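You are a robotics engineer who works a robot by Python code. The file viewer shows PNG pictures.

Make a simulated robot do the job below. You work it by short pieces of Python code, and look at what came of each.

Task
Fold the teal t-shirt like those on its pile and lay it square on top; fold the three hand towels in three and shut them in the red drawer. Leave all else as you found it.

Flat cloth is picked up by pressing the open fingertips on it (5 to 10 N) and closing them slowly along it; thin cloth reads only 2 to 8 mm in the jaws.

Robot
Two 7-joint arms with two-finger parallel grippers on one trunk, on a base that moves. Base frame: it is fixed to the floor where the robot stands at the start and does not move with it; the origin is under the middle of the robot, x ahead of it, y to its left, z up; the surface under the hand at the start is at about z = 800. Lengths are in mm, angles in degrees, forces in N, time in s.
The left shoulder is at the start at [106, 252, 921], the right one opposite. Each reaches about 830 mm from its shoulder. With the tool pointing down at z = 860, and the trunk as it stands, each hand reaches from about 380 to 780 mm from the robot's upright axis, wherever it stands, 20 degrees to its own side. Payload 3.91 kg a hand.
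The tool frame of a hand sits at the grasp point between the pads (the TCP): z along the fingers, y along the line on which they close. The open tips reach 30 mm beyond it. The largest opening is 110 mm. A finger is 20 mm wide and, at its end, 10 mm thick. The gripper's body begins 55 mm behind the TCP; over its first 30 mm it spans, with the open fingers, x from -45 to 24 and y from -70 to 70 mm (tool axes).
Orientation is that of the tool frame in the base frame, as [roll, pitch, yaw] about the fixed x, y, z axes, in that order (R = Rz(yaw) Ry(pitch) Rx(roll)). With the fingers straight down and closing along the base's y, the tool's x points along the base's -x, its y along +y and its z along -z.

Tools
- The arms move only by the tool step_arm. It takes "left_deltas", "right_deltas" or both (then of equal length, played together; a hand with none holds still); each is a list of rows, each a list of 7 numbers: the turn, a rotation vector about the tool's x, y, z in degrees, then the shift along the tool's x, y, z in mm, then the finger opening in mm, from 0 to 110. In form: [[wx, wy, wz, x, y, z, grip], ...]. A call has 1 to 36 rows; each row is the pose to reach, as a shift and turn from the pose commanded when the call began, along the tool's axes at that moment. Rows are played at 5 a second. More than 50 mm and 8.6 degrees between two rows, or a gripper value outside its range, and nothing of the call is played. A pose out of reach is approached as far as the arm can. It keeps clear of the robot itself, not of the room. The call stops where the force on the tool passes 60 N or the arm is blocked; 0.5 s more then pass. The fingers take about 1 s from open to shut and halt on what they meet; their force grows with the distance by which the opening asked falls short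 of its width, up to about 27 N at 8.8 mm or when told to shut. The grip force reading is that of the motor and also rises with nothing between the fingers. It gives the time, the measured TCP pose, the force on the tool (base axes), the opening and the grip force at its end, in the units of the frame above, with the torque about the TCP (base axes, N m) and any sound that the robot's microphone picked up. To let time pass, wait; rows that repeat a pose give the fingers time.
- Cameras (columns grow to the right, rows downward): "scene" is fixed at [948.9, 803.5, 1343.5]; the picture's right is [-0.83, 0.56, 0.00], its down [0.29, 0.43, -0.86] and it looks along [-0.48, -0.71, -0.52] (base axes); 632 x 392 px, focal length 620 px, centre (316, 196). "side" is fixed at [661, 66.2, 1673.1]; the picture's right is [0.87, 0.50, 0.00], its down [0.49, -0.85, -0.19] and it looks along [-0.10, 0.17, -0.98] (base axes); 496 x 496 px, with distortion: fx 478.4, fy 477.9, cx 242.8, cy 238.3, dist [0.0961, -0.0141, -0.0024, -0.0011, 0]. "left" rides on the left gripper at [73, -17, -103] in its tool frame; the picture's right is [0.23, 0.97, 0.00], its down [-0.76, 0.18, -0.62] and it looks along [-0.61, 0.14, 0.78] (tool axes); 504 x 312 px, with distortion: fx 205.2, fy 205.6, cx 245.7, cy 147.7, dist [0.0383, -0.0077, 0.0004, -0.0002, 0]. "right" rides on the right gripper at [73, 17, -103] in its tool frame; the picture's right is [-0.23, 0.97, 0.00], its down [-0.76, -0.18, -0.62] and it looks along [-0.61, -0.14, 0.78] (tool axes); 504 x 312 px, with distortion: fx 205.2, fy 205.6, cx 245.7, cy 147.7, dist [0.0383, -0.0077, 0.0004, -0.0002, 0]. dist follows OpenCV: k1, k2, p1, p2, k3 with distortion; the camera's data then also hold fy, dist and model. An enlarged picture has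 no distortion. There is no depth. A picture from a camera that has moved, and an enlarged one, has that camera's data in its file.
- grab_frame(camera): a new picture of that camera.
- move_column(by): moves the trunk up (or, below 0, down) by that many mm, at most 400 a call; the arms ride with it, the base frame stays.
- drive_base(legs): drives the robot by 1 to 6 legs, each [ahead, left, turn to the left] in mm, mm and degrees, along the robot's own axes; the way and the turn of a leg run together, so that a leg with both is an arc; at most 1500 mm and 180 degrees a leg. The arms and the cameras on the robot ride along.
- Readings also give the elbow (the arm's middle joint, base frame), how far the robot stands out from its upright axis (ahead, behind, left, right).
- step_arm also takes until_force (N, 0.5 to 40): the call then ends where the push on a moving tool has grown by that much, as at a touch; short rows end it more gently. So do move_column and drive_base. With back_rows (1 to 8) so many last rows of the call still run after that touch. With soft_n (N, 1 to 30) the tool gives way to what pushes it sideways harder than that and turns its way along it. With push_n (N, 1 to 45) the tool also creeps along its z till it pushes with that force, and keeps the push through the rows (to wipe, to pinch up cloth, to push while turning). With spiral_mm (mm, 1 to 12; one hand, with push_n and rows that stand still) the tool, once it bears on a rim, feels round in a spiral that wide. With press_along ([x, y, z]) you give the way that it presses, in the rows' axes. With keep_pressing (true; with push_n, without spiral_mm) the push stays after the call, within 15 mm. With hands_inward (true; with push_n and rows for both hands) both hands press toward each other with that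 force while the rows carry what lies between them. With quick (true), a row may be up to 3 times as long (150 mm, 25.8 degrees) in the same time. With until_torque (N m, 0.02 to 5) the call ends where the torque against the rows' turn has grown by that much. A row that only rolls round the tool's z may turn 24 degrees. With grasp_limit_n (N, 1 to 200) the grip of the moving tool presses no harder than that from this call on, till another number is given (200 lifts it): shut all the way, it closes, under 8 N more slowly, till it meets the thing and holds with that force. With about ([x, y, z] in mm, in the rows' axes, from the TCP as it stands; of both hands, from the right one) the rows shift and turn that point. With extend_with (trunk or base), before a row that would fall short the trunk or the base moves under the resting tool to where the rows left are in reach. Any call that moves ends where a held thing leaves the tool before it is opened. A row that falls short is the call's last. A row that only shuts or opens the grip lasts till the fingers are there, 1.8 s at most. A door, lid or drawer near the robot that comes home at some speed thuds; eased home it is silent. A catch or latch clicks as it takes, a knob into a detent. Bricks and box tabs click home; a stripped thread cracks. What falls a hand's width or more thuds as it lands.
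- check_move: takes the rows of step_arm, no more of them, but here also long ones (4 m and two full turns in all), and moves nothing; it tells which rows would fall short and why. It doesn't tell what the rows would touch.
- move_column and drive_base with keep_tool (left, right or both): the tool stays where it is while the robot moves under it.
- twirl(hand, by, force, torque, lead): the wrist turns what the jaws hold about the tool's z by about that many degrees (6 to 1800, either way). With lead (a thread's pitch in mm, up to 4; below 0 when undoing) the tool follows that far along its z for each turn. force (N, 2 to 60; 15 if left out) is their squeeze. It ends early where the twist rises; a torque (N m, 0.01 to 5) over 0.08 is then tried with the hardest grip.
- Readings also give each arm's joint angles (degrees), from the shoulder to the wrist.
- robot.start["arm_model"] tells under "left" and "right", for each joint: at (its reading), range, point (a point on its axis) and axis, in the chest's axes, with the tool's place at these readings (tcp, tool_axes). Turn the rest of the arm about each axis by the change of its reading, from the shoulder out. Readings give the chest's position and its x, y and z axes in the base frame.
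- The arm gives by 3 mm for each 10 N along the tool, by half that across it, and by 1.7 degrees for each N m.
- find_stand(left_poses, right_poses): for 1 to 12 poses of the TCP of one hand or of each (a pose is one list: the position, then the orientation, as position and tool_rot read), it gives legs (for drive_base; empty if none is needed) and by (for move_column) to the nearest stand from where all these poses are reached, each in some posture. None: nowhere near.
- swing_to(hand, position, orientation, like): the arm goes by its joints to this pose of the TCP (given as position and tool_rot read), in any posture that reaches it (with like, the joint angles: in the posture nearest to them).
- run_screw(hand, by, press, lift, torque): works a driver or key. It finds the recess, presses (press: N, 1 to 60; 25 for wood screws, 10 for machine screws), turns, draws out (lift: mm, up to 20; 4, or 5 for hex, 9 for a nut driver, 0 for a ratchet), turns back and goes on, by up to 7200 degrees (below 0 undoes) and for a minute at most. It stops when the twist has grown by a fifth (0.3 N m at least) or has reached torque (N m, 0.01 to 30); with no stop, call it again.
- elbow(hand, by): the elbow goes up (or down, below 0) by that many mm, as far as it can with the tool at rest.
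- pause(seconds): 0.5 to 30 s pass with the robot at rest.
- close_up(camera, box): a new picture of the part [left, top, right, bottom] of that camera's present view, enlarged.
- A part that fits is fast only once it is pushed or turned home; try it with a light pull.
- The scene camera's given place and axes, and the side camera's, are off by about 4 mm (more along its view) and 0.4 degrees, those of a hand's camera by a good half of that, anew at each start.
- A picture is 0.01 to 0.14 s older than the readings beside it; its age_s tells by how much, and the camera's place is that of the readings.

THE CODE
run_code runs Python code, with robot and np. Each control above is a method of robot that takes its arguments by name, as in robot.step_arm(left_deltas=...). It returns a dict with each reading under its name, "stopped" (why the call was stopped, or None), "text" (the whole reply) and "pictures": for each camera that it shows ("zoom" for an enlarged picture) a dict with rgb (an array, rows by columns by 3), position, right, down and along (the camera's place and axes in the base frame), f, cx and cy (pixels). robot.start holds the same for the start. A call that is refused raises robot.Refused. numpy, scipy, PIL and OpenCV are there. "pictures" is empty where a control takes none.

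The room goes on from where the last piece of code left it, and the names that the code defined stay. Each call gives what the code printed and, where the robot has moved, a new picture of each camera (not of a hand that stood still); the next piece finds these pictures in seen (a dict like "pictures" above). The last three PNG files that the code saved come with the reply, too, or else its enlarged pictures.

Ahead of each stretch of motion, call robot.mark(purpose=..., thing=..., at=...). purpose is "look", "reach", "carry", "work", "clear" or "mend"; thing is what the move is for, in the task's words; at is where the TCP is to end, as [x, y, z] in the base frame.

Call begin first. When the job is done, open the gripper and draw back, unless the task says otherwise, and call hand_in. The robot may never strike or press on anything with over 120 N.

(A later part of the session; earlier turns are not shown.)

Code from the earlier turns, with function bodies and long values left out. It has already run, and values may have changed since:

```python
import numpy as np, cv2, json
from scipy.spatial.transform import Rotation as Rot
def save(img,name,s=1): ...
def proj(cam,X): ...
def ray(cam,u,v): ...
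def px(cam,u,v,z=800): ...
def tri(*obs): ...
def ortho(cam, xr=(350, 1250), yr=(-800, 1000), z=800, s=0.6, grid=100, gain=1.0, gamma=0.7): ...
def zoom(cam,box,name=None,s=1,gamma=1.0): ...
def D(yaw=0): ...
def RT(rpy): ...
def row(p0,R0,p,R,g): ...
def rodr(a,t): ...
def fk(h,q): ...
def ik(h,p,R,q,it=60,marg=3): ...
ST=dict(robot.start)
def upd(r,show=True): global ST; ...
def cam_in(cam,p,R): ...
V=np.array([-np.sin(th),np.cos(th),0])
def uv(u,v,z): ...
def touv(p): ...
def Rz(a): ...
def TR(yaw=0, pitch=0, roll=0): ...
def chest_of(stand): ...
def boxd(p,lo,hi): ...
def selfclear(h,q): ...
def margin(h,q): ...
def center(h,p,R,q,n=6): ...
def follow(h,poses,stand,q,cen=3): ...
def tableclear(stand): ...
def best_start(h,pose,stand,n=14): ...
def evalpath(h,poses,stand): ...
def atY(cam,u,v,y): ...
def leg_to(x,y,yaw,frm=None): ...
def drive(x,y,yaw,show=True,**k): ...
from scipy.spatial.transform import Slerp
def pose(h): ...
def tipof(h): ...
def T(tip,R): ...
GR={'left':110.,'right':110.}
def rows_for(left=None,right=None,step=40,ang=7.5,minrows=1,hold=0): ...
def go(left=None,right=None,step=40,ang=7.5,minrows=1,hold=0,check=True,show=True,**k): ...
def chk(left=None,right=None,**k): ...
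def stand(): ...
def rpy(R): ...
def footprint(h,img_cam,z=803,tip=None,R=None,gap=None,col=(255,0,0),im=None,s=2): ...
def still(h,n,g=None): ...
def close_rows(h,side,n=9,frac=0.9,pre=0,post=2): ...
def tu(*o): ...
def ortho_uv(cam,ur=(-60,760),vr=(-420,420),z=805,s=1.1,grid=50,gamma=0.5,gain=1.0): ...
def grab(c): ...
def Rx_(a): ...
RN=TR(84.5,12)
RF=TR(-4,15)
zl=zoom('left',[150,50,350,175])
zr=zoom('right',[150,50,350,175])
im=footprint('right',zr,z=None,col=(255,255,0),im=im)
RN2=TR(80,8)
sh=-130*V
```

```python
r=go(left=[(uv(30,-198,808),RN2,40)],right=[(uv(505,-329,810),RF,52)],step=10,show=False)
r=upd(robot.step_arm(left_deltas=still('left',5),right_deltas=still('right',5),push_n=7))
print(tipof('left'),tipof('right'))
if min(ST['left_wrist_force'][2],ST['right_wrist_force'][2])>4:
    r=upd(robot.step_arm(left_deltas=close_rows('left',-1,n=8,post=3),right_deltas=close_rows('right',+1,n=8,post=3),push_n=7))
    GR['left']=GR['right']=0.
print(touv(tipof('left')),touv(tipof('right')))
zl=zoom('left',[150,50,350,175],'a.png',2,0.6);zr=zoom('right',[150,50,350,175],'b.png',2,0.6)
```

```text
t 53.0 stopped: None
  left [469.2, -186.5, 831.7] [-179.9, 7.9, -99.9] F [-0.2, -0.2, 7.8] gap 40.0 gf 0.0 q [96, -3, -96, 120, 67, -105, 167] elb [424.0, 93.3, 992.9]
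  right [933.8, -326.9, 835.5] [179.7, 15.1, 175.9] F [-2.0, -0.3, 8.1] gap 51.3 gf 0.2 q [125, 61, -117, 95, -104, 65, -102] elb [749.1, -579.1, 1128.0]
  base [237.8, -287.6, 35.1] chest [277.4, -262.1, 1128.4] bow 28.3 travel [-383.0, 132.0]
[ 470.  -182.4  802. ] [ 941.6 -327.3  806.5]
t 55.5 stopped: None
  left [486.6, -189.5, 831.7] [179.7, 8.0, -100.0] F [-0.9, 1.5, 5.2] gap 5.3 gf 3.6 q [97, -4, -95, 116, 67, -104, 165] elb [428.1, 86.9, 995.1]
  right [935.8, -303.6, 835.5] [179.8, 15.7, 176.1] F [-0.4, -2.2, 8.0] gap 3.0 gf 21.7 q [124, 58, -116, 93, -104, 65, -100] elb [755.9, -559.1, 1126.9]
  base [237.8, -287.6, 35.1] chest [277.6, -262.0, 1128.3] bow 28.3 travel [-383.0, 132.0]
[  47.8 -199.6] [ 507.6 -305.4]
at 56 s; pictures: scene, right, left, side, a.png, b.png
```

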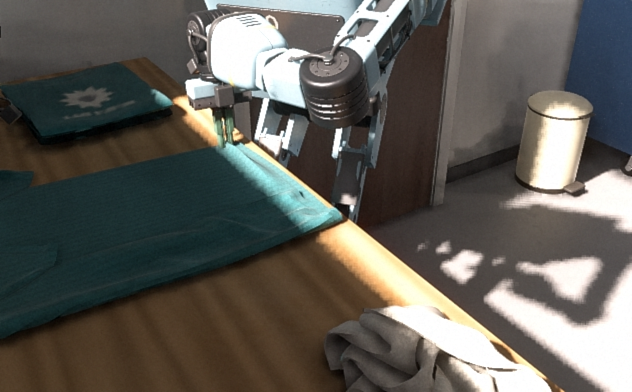

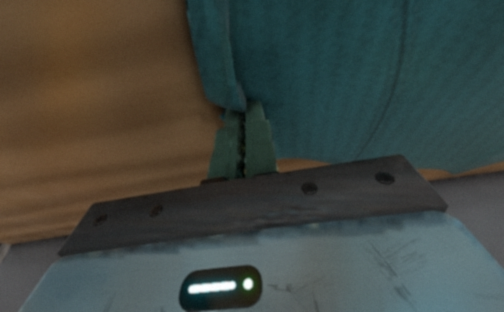

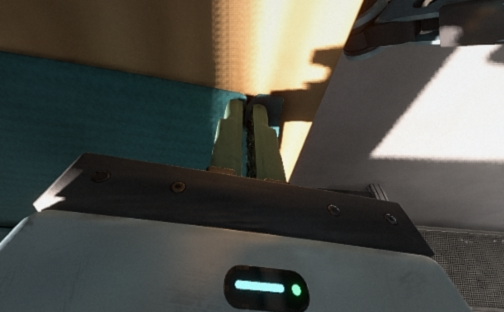

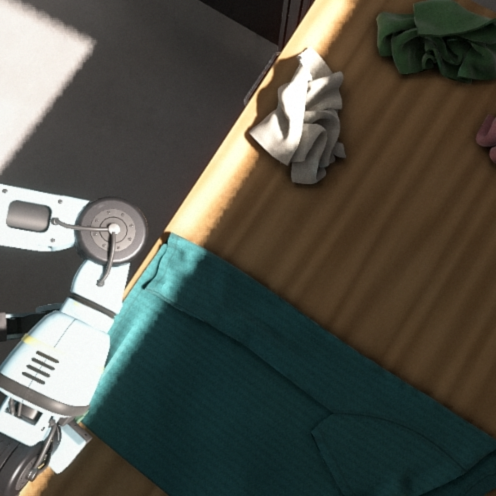

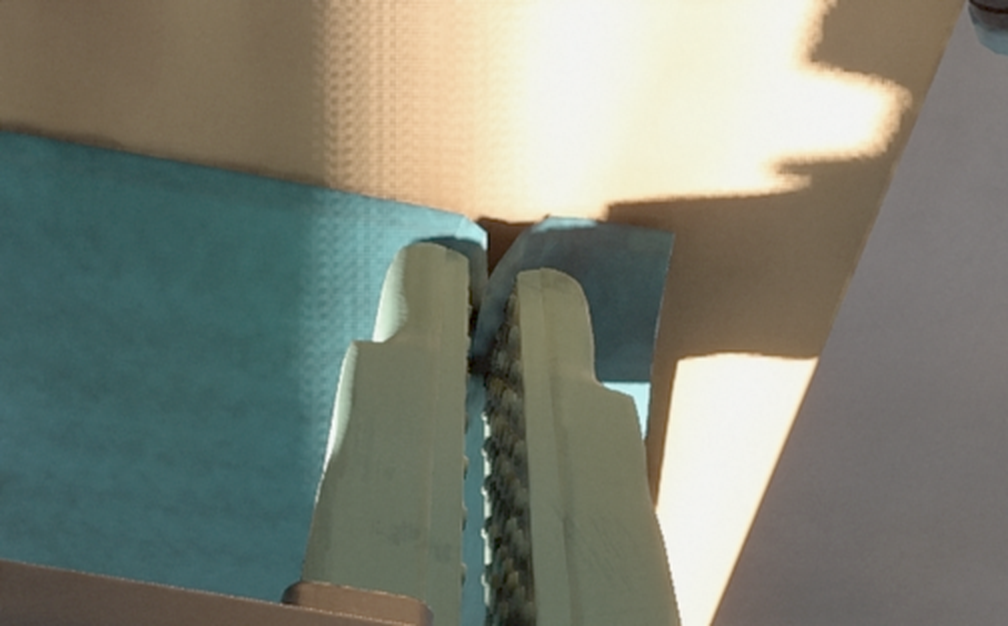

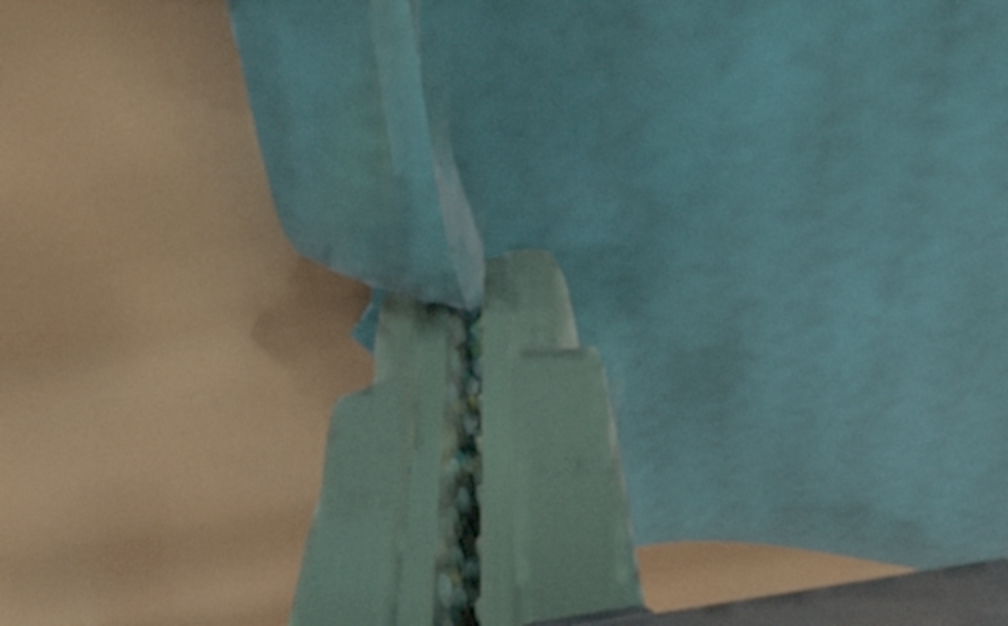

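```python
robot.mark(purpose='work',thing='teal t-shirt',at=[float(x) for x in uv(510,25,845)])
r=go(left=[(uv(48,-197,812),TR(80,5),0),(uv(48,-176,832),TR(83,-12),0),(uv(48,-140,845),TR(86,-35),0)],
     right=[(uv(507,-299,828),RF,0),(uv(507,-265,895),RF,0),(uv(508,-203,936),TR(-4,18),0)],step=25)
assert ST['left_finger_gap']>1.5 and ST['right_finger_gap']>1.5
b=np.array(stand()); t=b[:2]+128*V[:2]
r=drive(t[0],t[1],b[2],keep_tool='left')
print(touv(tipof('left')),touv(tipof('right')))
r=go(left=[(uv(48,-105,838),TR(87,-52),0),(uv(48,-80,822),TR(88,-65),0)],right=[(uv(510,-22,893),TR(-4,24),0),(uv(511,20,832),TR(-4,30,-10),0)],step=25)
save(ortho_uv(grab('side')),'a.png'); save(ortho_uv(grab('scene')),'b.png'); save(ortho_uv(grab('right')),'c.png')
```

```text
t 57.4 stopped: None
  left [491.1, -107.8, 868.0] [-179.2, -35.2, -94.4] F [-0.4, 0.5, -0.3] gap 5.3 gf 3.6 q [83, 28, -71, 122, 88, -80, 137] elb [282.1, 211.0, 950.0]
  right [939.4, -201.5, 961.5] [180.0, 17.5, 175.8] F [-0.2, 0.1, -0.2] gap 3.0 gf 22.0 q [134, 43, -110, 84, -95, 79, -100] elb [766.0, -480.9, 1177.0]
  base [237.8, -287.5, 35.1] chest [278.3, -261.8, 1127.7] bow 28.4 travel [-383.0, 132.0]
t 60.8 stopped: None
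  left [491.9, -110.0, 867.0] [-179.6, -35.3, -94.2] F [0.0, 0.4, -0.3] gap 5.3 gf 3.1 q [83, 9, -79, 121, 76, -78, 154] elb [362.2, 260.2, 928.0]
  right [943.8, -74.8, 961.0] [179.9, 17.5, 175.8] F [0.0, 0.2, -0.1] gap 3.0 gf 21.9 q [134, 43, -110, 84, -95, 79, -100] elb [770.9, -353.9, 1177.0]
  base [242.6, -163.3, 35.2] chest [283.0, -135.1, 1127.4] bow 28.4 travel [-382.0, 132.0]
[  49.8 -141.5] [510.1 -76.7]
t 62.7 stopped: None
  left [492.0, -38.4, 835.2] [-179.8, -65.1, -92.2] F [0.0, 0.4, -0.1] gap 5.3 gf 3.6 q [65, 27, -66, 113, 101, -65, 116] elb [238.1, 295.9, 876.9]
  right [941.7, 28.1, 857.8] [-170.0, 30.3, 176.2] F [-0.5, -0.2, -0.1] gap 3.0 gf 21.8 q [121, 18, -116, 63, -108, 78, -88] elb [752.8, -208.0, 1120.1]
  base [242.6, -163.1, 35.1] chest [283.1, -134.8, 1127.5] bow 28.4 travel [-382.0, 132.0]
at 63 s; pictures: scene, right, left, side, a.png, b.png, c.png
```

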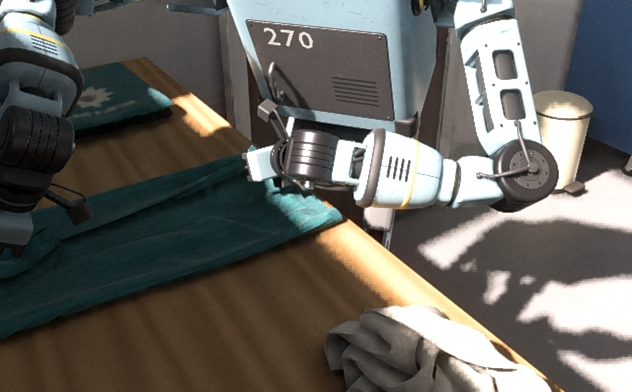

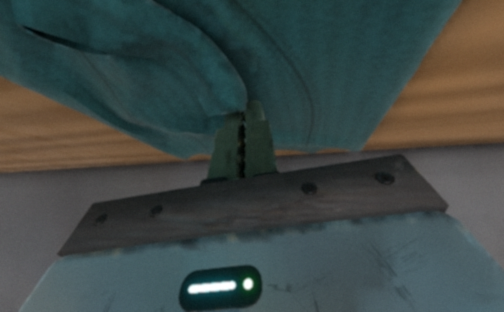

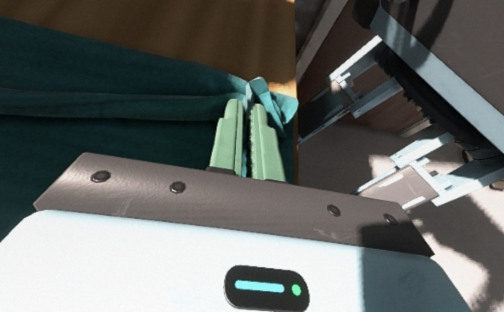

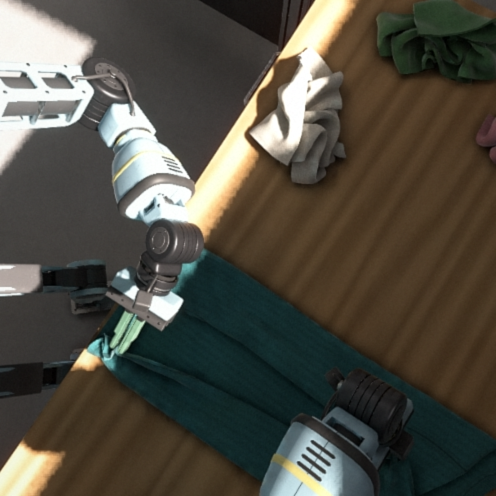

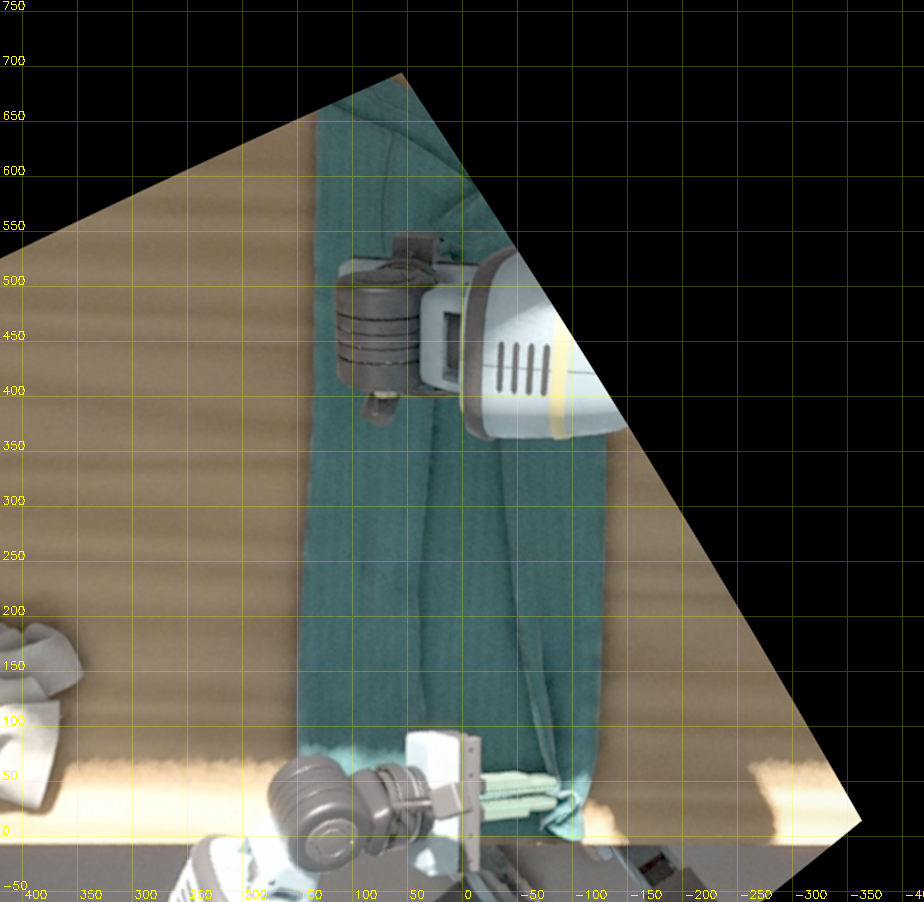

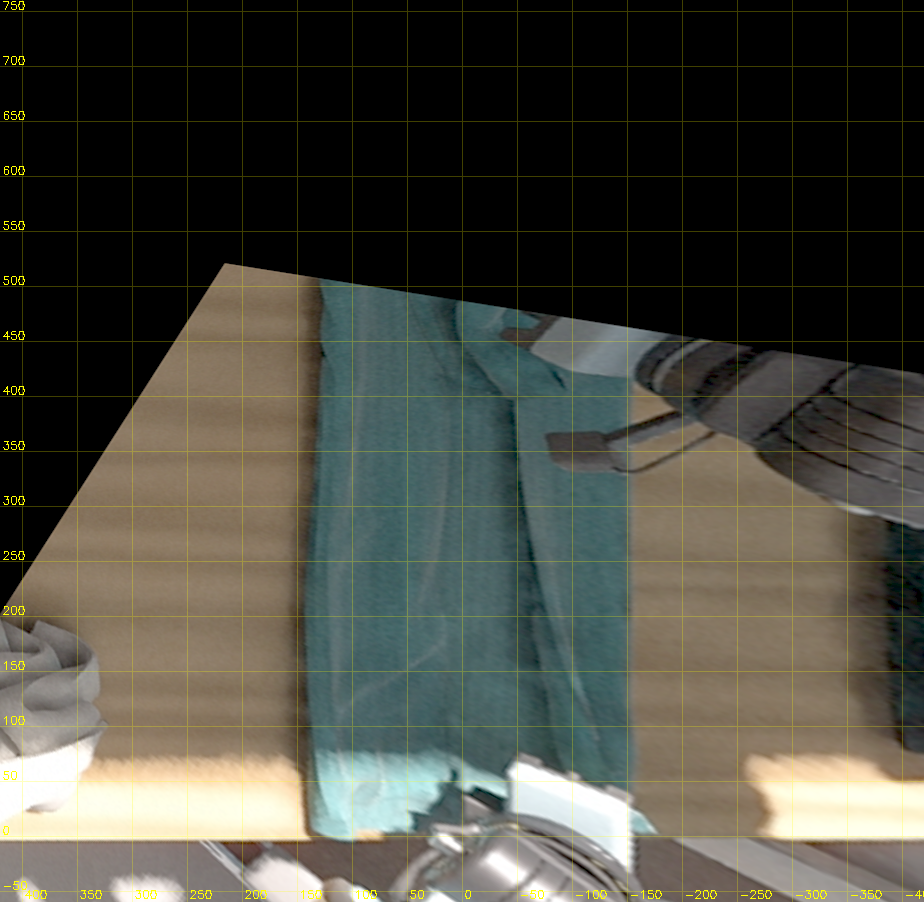

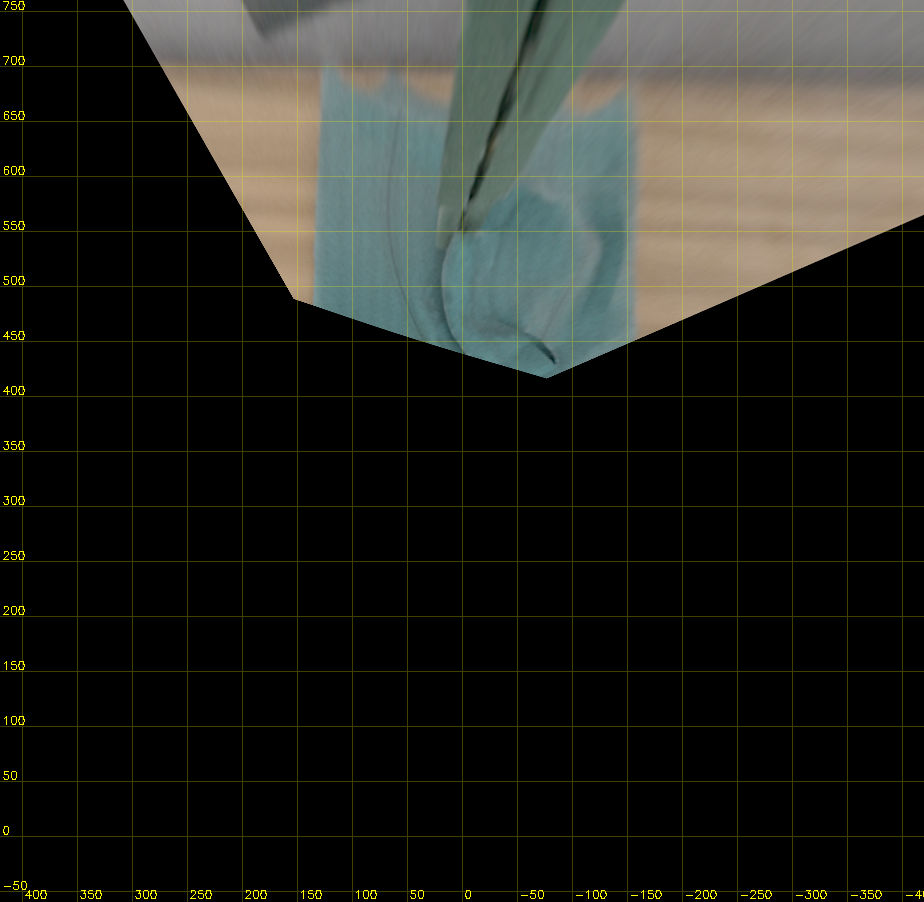

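```python
r=go(left=[(uv(46,-76,819),TR(88,-68),0)],right=[(uv(511,26,824),TR(-4,30,-10),0)],step=10,show=False)
robot.mark(purpose='clear',thing='teal t-shirt',at=[float(x) for x in uv(490,-10,920)])
r=go(left=[(uv(40,-72,819),TR(88,-68),34),(uv(40,-40,828),TR(88,-62),44),(uv(50,-10,890),TR(85,-30),70)],
     right=[(uv(511,36,826),TR(-4,30,-10),40),(uv(507,45,842),TR(-4,30,-8),52),(uv(490,0,895),TR(-4,28,0),40)],step=14,ang=7)
zl=zoom('left',[100,0,370,170],'a.png',2,0.5);zr=zoom('right',[100,0,370,170],'b.png',2,0.5);save(ortho_uv(grab('side')),'c.png')
```

```text
t 66.4 stopped: None
  left [495.4, 19.2, 915.9] [-179.8, -29.9, -94.9] F [0.2, 0.8, -0.2] gap 69.9 gf 0.0 q [91, 25, -69, 124, 92, -86, 144] elb [316.9, 340.0, 983.9]
  right [921.1, 3.1, 921.6] [179.9, 27.9, 175.6] F [0.1, 0.1, -0.4] gap 41.4 gf 0.1 q [130, 31, -113, 83, -107, 75, -84] elb [770.0, -283.1, 1165.9]
  base [242.6, -163.1, 35.2] chest [283.2, -134.3, 1127.0] bow 28.4 travel [-382.0, 132.0]
at 66 s; pictures: scene, right, left, side, a.png, b.png, c.png
```

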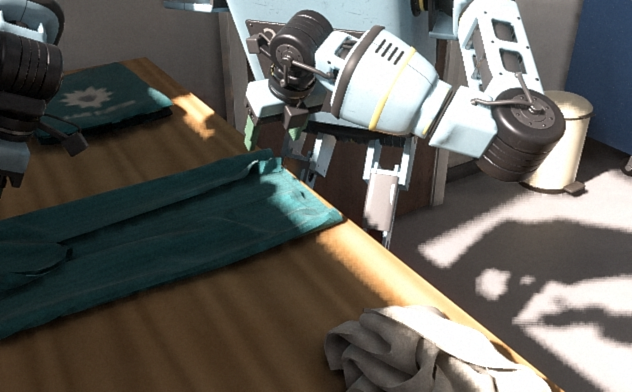

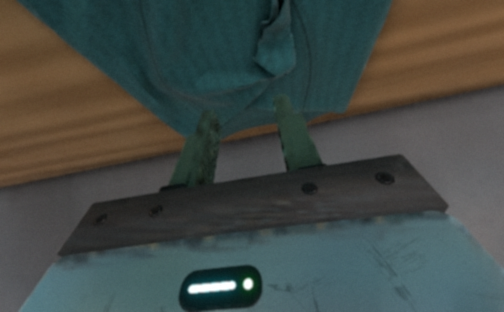

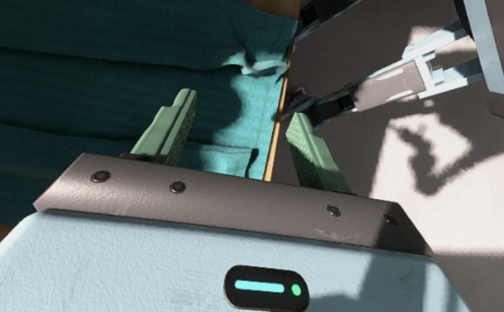

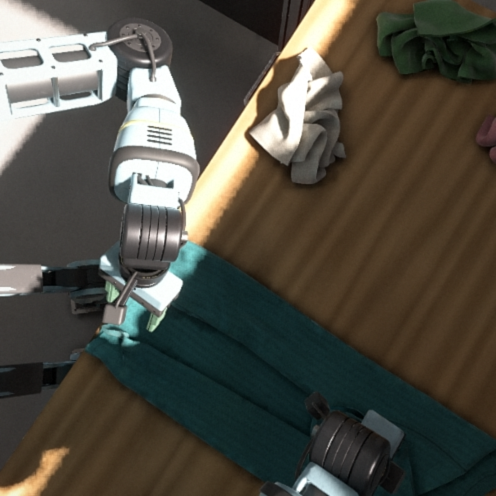

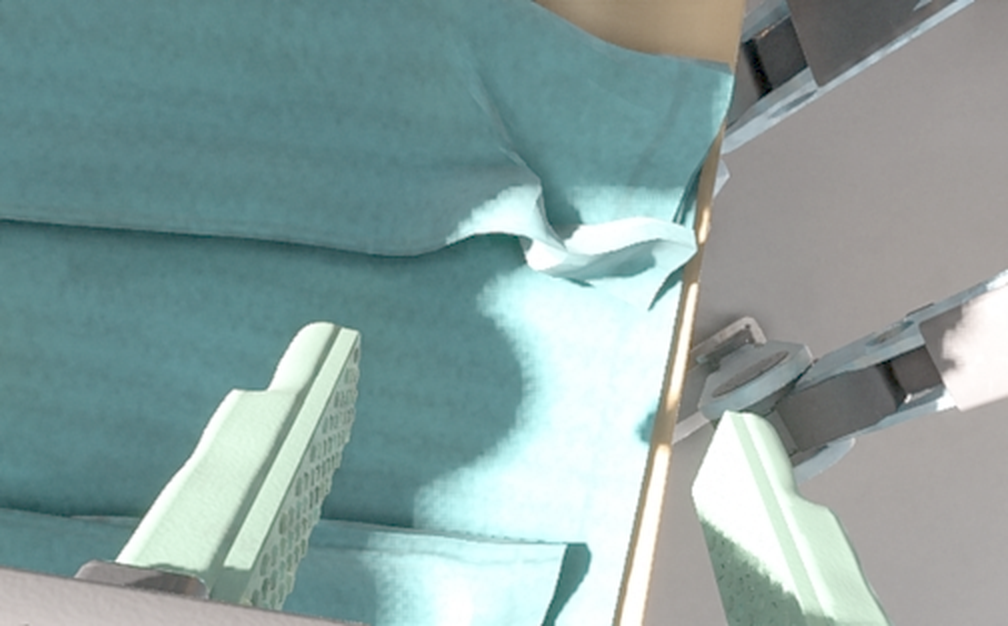

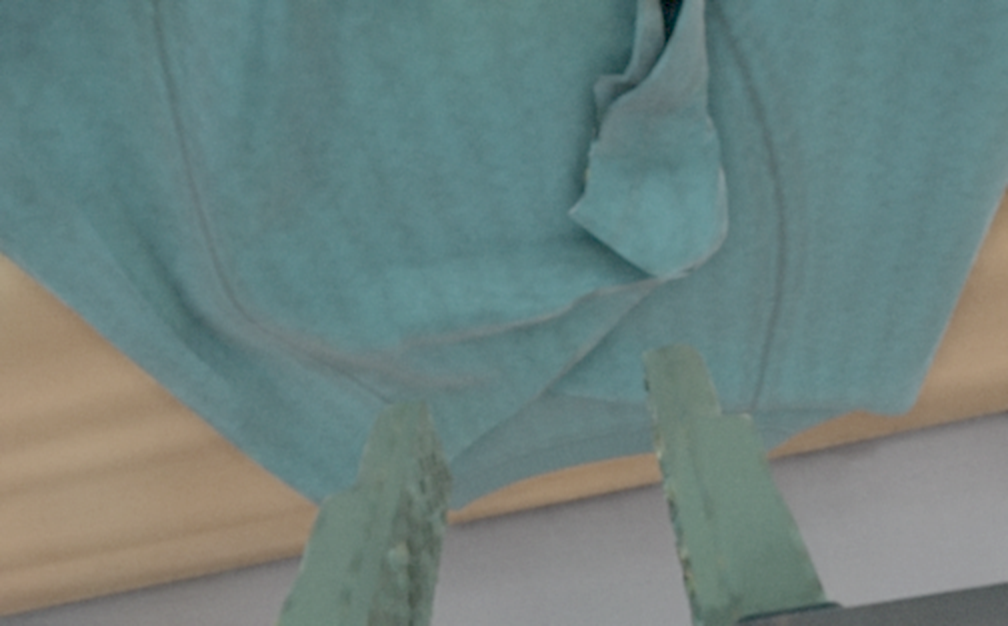

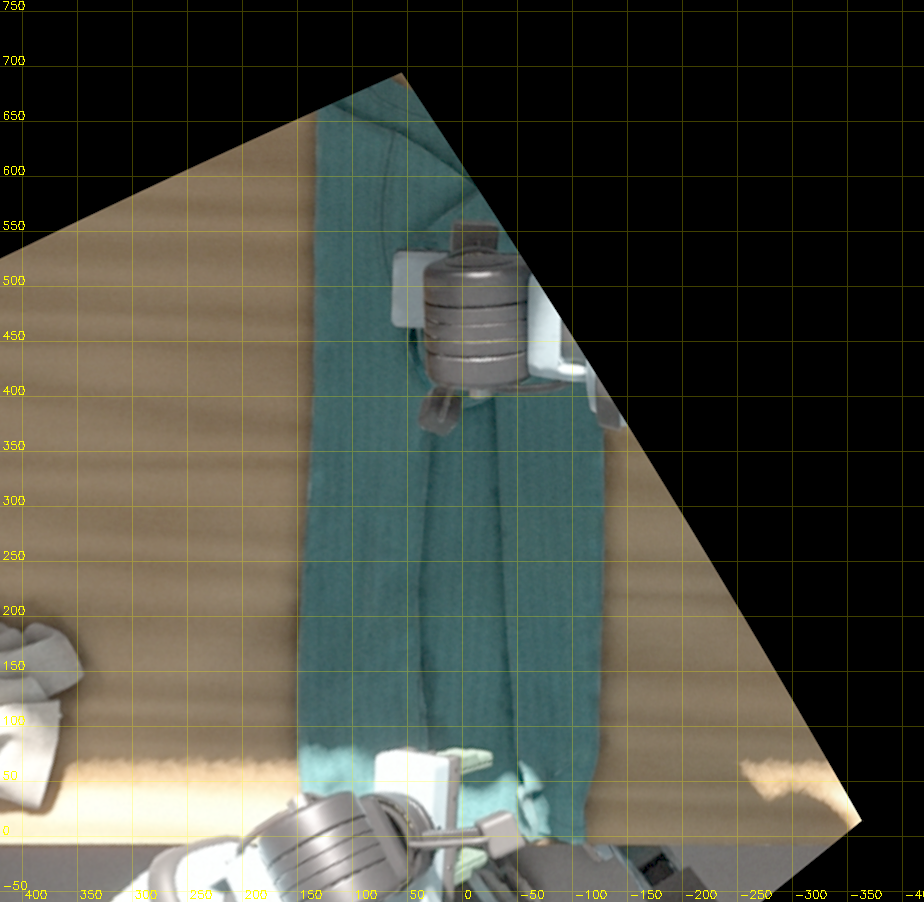

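```python
print([touv(px(zr,u/2,v/2,818)).tolist() for u,v in ((572,212),(597,85),(727,220),(705,60),(655,275))])
print([touv(px(zl,u/2,v/2,815)).tolist() for u,v in ((540,185),(690,225),(530,265),(730,70))])
robot.mark(purpose='work',thing='teal t-shirt',at=[float(x) for x in uv(500,100,850)])
RLb=TR(82,-8)
r=go(left=[(uv(28,-88,850),RLb,22),(uv(28,-92,823),RLb,20)],right=[(uv(502,-18,850),TR(-2,28),0),(uv(502,-20,822),TR(-2,28),0)],step=30,show=False)
r=go(left=[(uv(28,-74,813),RLb,20),(uv(24,-28,812),RLb,20)],right=[(uv(502,10,821),TR(-2,28),0),(uv(505,100,821),TR(4,30),0)],step=14)
r=go(left=[(uv(40,0,860),TR(70,0),30),(uv(150,130,930),TR(50,15),50)],right=[(uv(500,100,860),TR(4,30),10),(uv(470,-20,930),TR(10,28),50)],step=40,show=True)
zr=zoom('right',[100,0,400,190],'b.png',2,0.5);save(ortho_uv(grab('side')),'c.png');zs=zoom('scene',[0,130,350,372],'a.png',1.6,0.5)
```

```text
[[514.7, 10.6], [482.1, 23.5], [532.3, 50.6], [484.3, 47.3], [546.0, 29.1]]
[[51.5, -74.3], [7.1, -71.1], [51.3, -52.6], [2.9, -113.8]]
t 70.1 stopped: None
  left [468.9, -8.9, 841.5] [-179.9, -8.1, -97.7] F [-0.5, 0.5, 0.0] gap 19.6 gf 0.0 q [96, 15, -89, 127, 72, -92, 158] elb [366.1, 305.0, 990.9]
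  right [937.3, 100.2, 847.7] [179.8, 30.3, -176.2] F [-0.1, -0.1, 0.2] gap 0.0 gf 21.1 q [118, 14, -112, 57, -110, 65, -96] elb [743.1, -184.2, 1103.8]
  base [242.6, -163.1, 35.2] chest [283.1, -134.4, 1127.5] bow 28.4 travel [-382.0, 132.0]
t 72.6 stopped: None
  left [594.5, 133.4, 957.6] [179.6, 14.8, -130.2] F [0.1, 0.5, -0.2] gap 49.7 gf 0.1 q [119, 19, -87, 111, 78, -97, 105] elb [369.9, 334.9, 1124.8]
  right [901.8, -20.6, 956.9] [-179.9, 27.9, -169.9] F [-0.1, 0.0, -0.2] gap 49.9 gf 0.1 q [135, 40, -112, 96, -107, 73, -96] elb [770.2, -336.1, 1183.9]
  base [242.6, -163.1, 35.2] chest [283.0, -134.6, 1127.7] bow 28.4 travel [-382.0, 132.0]
at 73 s; pictures: scene, right, left, side, b.png, c.png, a.png
```

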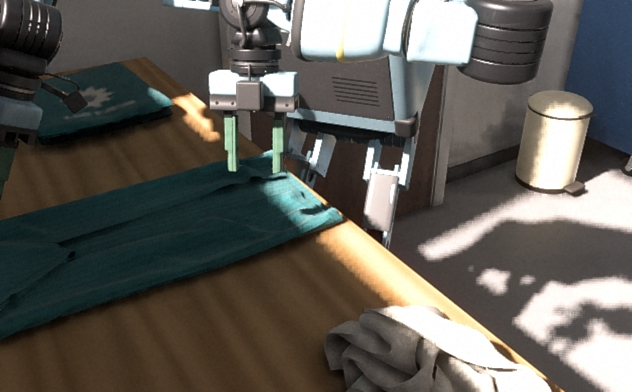

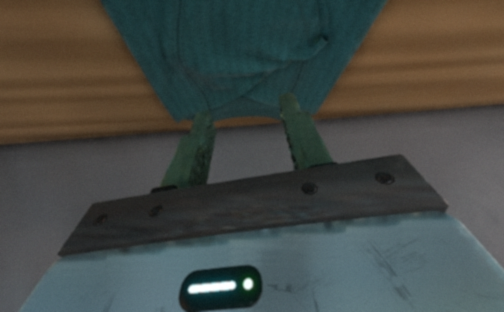

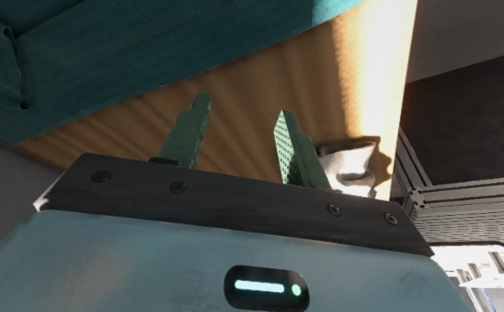

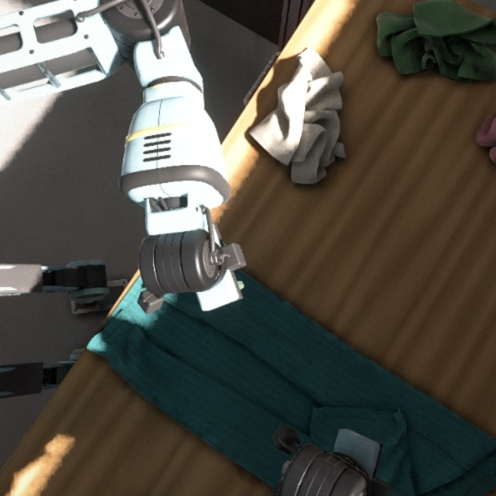

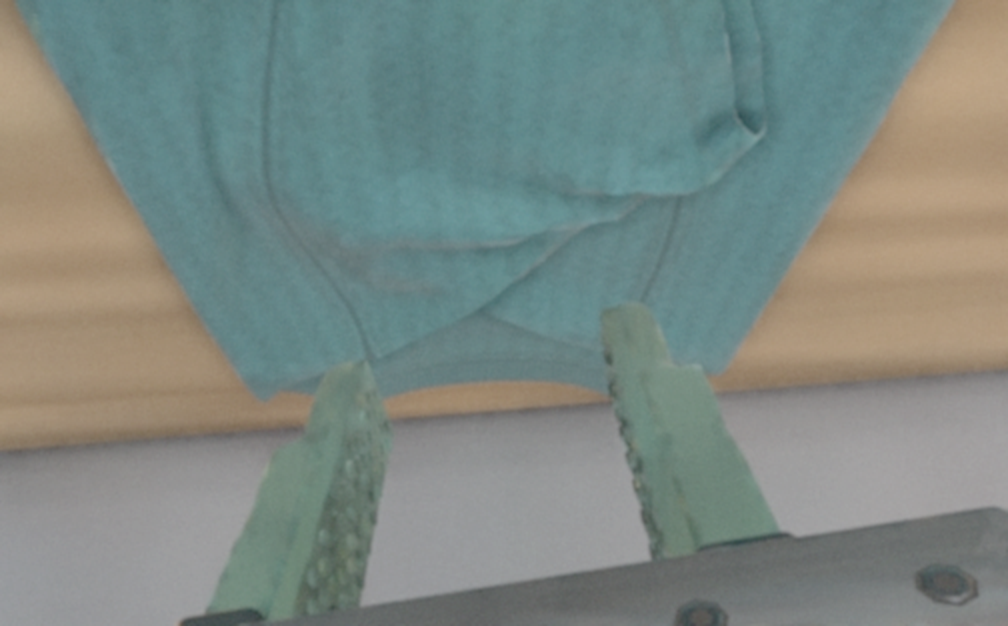

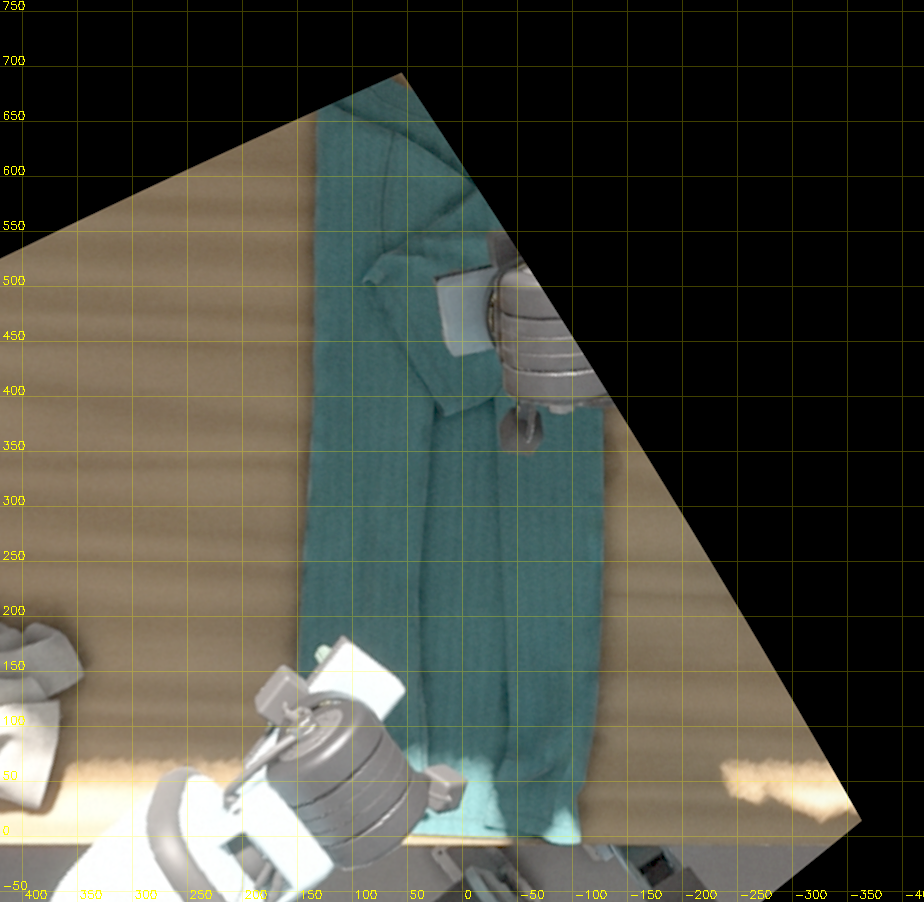

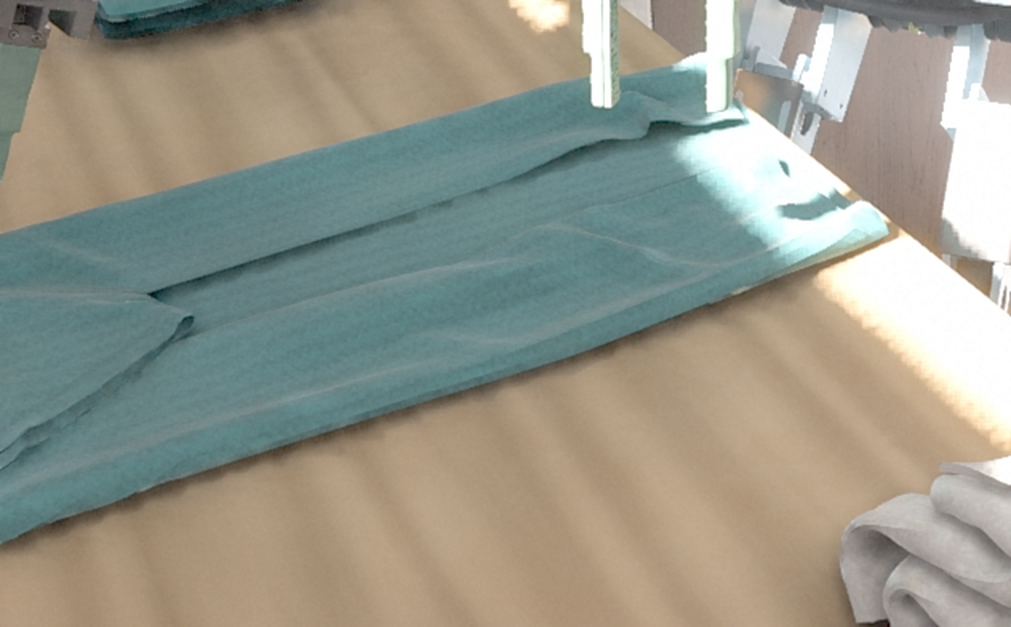

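```python
def f(L): return [(T(t,R),R) for t,R in L]
def SW(roll,yaw=-91.6): return TR(yaw,0,roll)
def track(h,segs,q,cen=3):
    out=[]
    for st,L in segs:
        w,mg,cl,qs=follow(h,f(L),st,np.array(q,float),cen); q=qs[-1]
        cp,cR=chest_of(st)
        out.append((round(w),round(mg),round(cl)))
        print('   ',h,st,'err',round(w),'marg',round(mg),'clear',round(cl),[np.round(x).astype(int).tolist() for x in (qs[0],qs[-1])],'elb',np.round(cR@fk(h,q)[2][3]+cp))
    return q
def interp(a,b,n): 
    s=Slerp([0,1],Rot.concatenate([a[1],b[1]])); return [(np.array(a[0])+(np.array(b[0])-np.array(a[0]))*t,s(t)) for t in np.linspace(0,1,n+1)[1:]]
def chain(L,n=4):
    o=[L[0]]
    for a,b in zip(L[:-1],L[1:]): o+=interp(a,b,n)
    return o
def relpose(h,st):
    b=stand(); p=tipof(h); R=pose(h)[1]; d=Rz(st[2]-b[2])
    return d.apply(p-[b[0],b[1],0])+[st[0],st[1],0], d*R
for bx in (-90,-140):
  S1=(bx,45,-1.6); S2=(bx+380,34,-1.6)
  for h,v in (('left',115),('right',-80)):
    L1=chain([relpose(h,S1),(uv(15,v,790),SW(50)),(uv(-10,v,806),SW(50)),(uv(-90,v,900),SW(40)),(uv(-150,v,1030),SW(15))])
    L2=chain([(uv(230,v,1030),SW(15)),(uv(300,v,930),SW(-15)),(uv(335,v,825),SW(-40))])
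    track(h,[(S1,L1),(S2,L2)],ST[h+'_joint angles'])
```

```text
left (-90, 45, -1.6) err 0 marg 6 clear 30 [[124, 19, -92, 110, 81, -93, 105], [140, 33, -86, 129, 99, -92, 6]] elb [ 259.  444. 1229.]
    left (290, 34, -1.6) err 0 marg 13 clear 30 [[141, 33, -87, 129, 99, -92, 6], [115, 9, -111, 53, 127, -102, -49]] elb [ 694.  300. 1088.]
    right (-90, 45, -1.6) err 0 marg 6 clear 30 [[132, 41, -108, 95, -108, 75, -97], [142, 32, -88, 129, -80, 90, 7]] elb [ 236. -367. 1238.]
    right (290, 34, -1.6) err 0 marg 14 clear 30 [[142, 32, -88, 129, -80, 90, 7], [116, 8, -114, 52, -50, 101, -50]] elb [ 680. -246. 1092.]
    left (-140, 45, -1.6) err 0 marg 15 clear 72 [[124, 19, -92, 110, 81, -93, 105], [138, 33, -87, 121, 96, -93, -2]] elb [ 215.  443. 1215.]
    left (240, 34, -1.6) err 4 marg 3 clear 71 [[139, 33, -88, 121, 96, -92, -2], [112, -10, -143, 12, 153, -112, -72]] elb [ 629.  200. 1056.]
    right (-140, 45, -1.6) err 0 marg 7 clear 71 [[132, 41, -108, 95, -108, 75, -97], [140, 31, -90, 120, -83, 90, -2]] elb [ 192. -364. 1229.]
    right (240, 34, -1.6) err 6 marg 3 clear 71 [[141, 31, -90, 120, -83, 90, -2], [112, -11, -143, 11, -27, 112, -71]] elb [ 618. -148. 1055.]
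at 73 s; pictures: none, as the robot has not moved
```

```python
robot.mark(purpose='reach',thing='teal t-shirt',at=[float(x) for x in uv(-10,115,800)])
r=drive(-110,42,-1.6)
def upper(pt,R,g,side=1): return np.array(pt)-side*R.apply([0,g/2,0])   # tip centre for the place of one finger's inner tip edge
RS=SW(50)
Lw=[(upper(uv(45,115,900),SW(30,-50),80),SW(30,-50),80),(upper(uv(45,115,850),SW(48,-88),84),SW(48,-88),84),(upper(uv(45,115,828),RS,84),RS,84)]
Rw=[(upper(uv(30,-130,900),SW(30,-60),80),SW(30,-60),80),(upper(uv(30,-82,850),SW(48,-88),84),SW(48,-88),84),(upper(uv(32,-80,828),RS,84),RS,84)]
chk(left=Lw,right=Rw)
save(ortho_uv(grab('side')),'c.png')
```

```text
t 76.0 stopped: None
  left [345.1, 65.4, 957.5] [179.6, 14.8, -168.0] F [0.3, 0.0, -0.3] gap 49.7 gf 0.1 q [119, 19, -87, 111, 78, -97, 105] elb [291.0, 362.1, 1124.8]
  right [493.0, -245.1, 956.6] [-179.9, 27.9, 152.3] F [-0.1, 0.1, -0.1] gap 49.9 gf 0.1 q [135, 40, -112, 96, -107, 73, -96] elb [195.0, -412.9, 1183.9]
  base [-113.9, 47.5, -2.5] chest [-65.4, 44.8, 1127.7] bow 28.4 travel [-382.0, 132.0]
16 every row is in reach
at 76 s; pictures: scene, right, left, side, c.png
```

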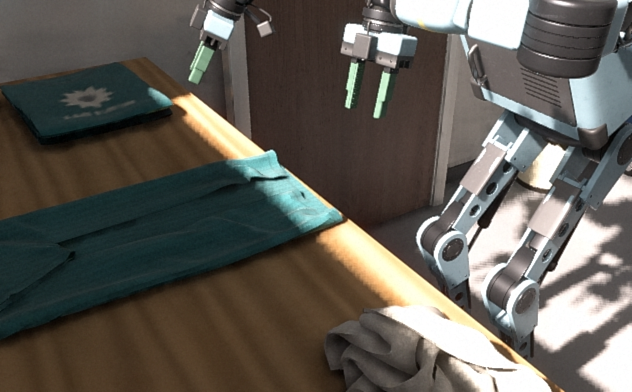

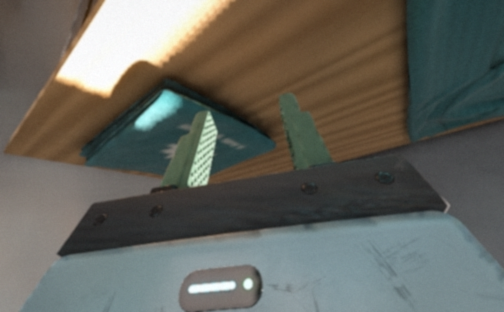

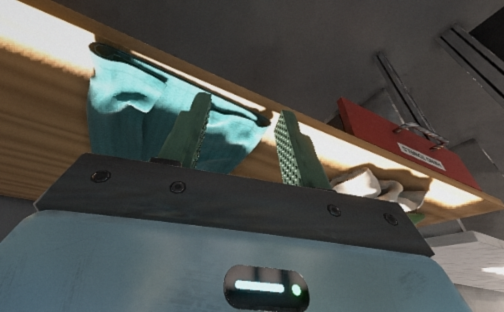

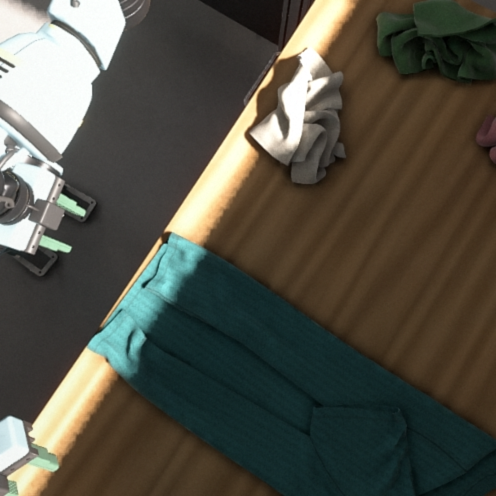

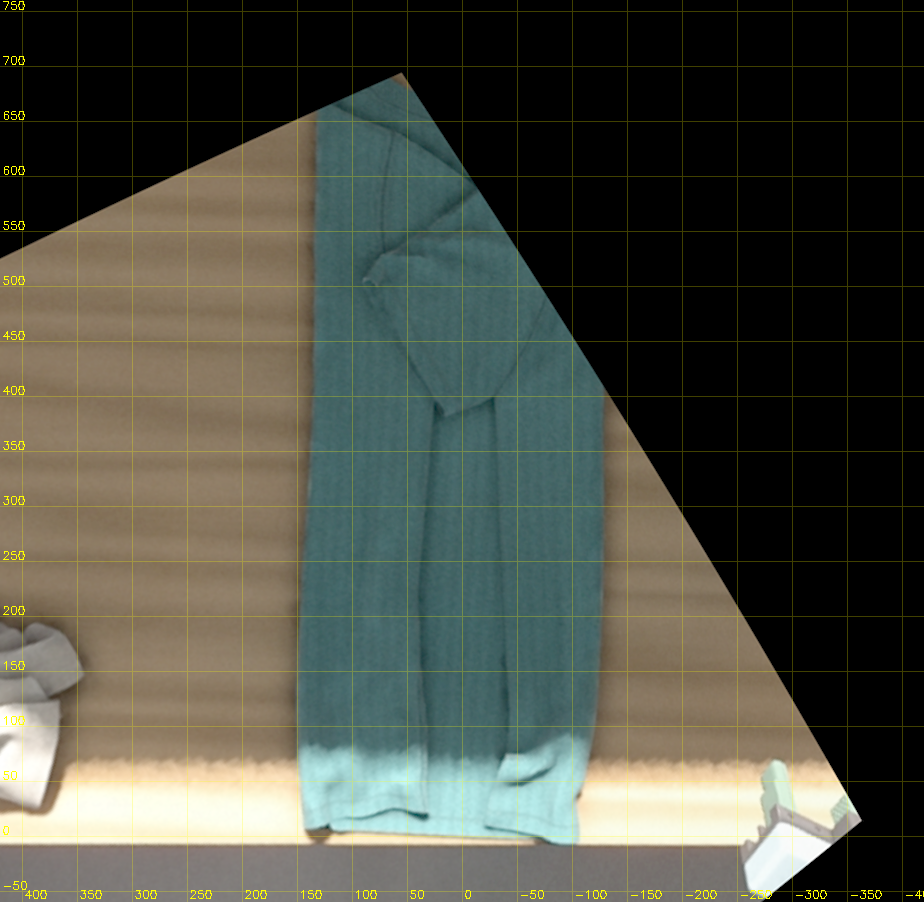

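```python
w=96
Lw=[(upper(uv(44,116,905),SW(30,-55),w),SW(30,-55),w),(upper(uv(44,118,852),SW(48,-88),w),SW(48,-88),w),(upper(uv(44,118,820),RS,w),RS,w)]
Rw=[(upper(uv(36,-130,905),SW(30,-60),w),SW(30,-60),w),(upper(uv(36,-82,852),SW(48,-88),w),SW(48,-88),w),(upper(uv(36,-78,820),RS,w),RS,w)]
r=go(left=Lw,right=Rw,step=40)
zs=zoom('scene',[200,70,420,270],'a.png',1.6,0.6)
```

```text
t 80.3 stopped: None
  left [439.1, 134.6, 803.3] [129.9, 0.0, 88.3] F [0.3, 0.4, -0.7] gap 95.7 gf 0.0 q [116, 25, -124, 111, 21, -72, 26] elb [280.8, 397.9, 1092.1]
  right [424.5, -61.8, 803.2] [130.0, -0.3, 88.4] F [-0.1, 0.2, 0.0] gap 95.9 gf 0.1 q [103, 27, -107, 110, -164, 77, 12] elb [230.0, -345.0, 1027.1]
  base [-114.1, 47.8, -2.5] chest [-66.1, 45.5, 1128.5] bow 28.3 travel [-382.0, 132.0]
at 80 s; pictures: scene, right, left, side, a.png
```

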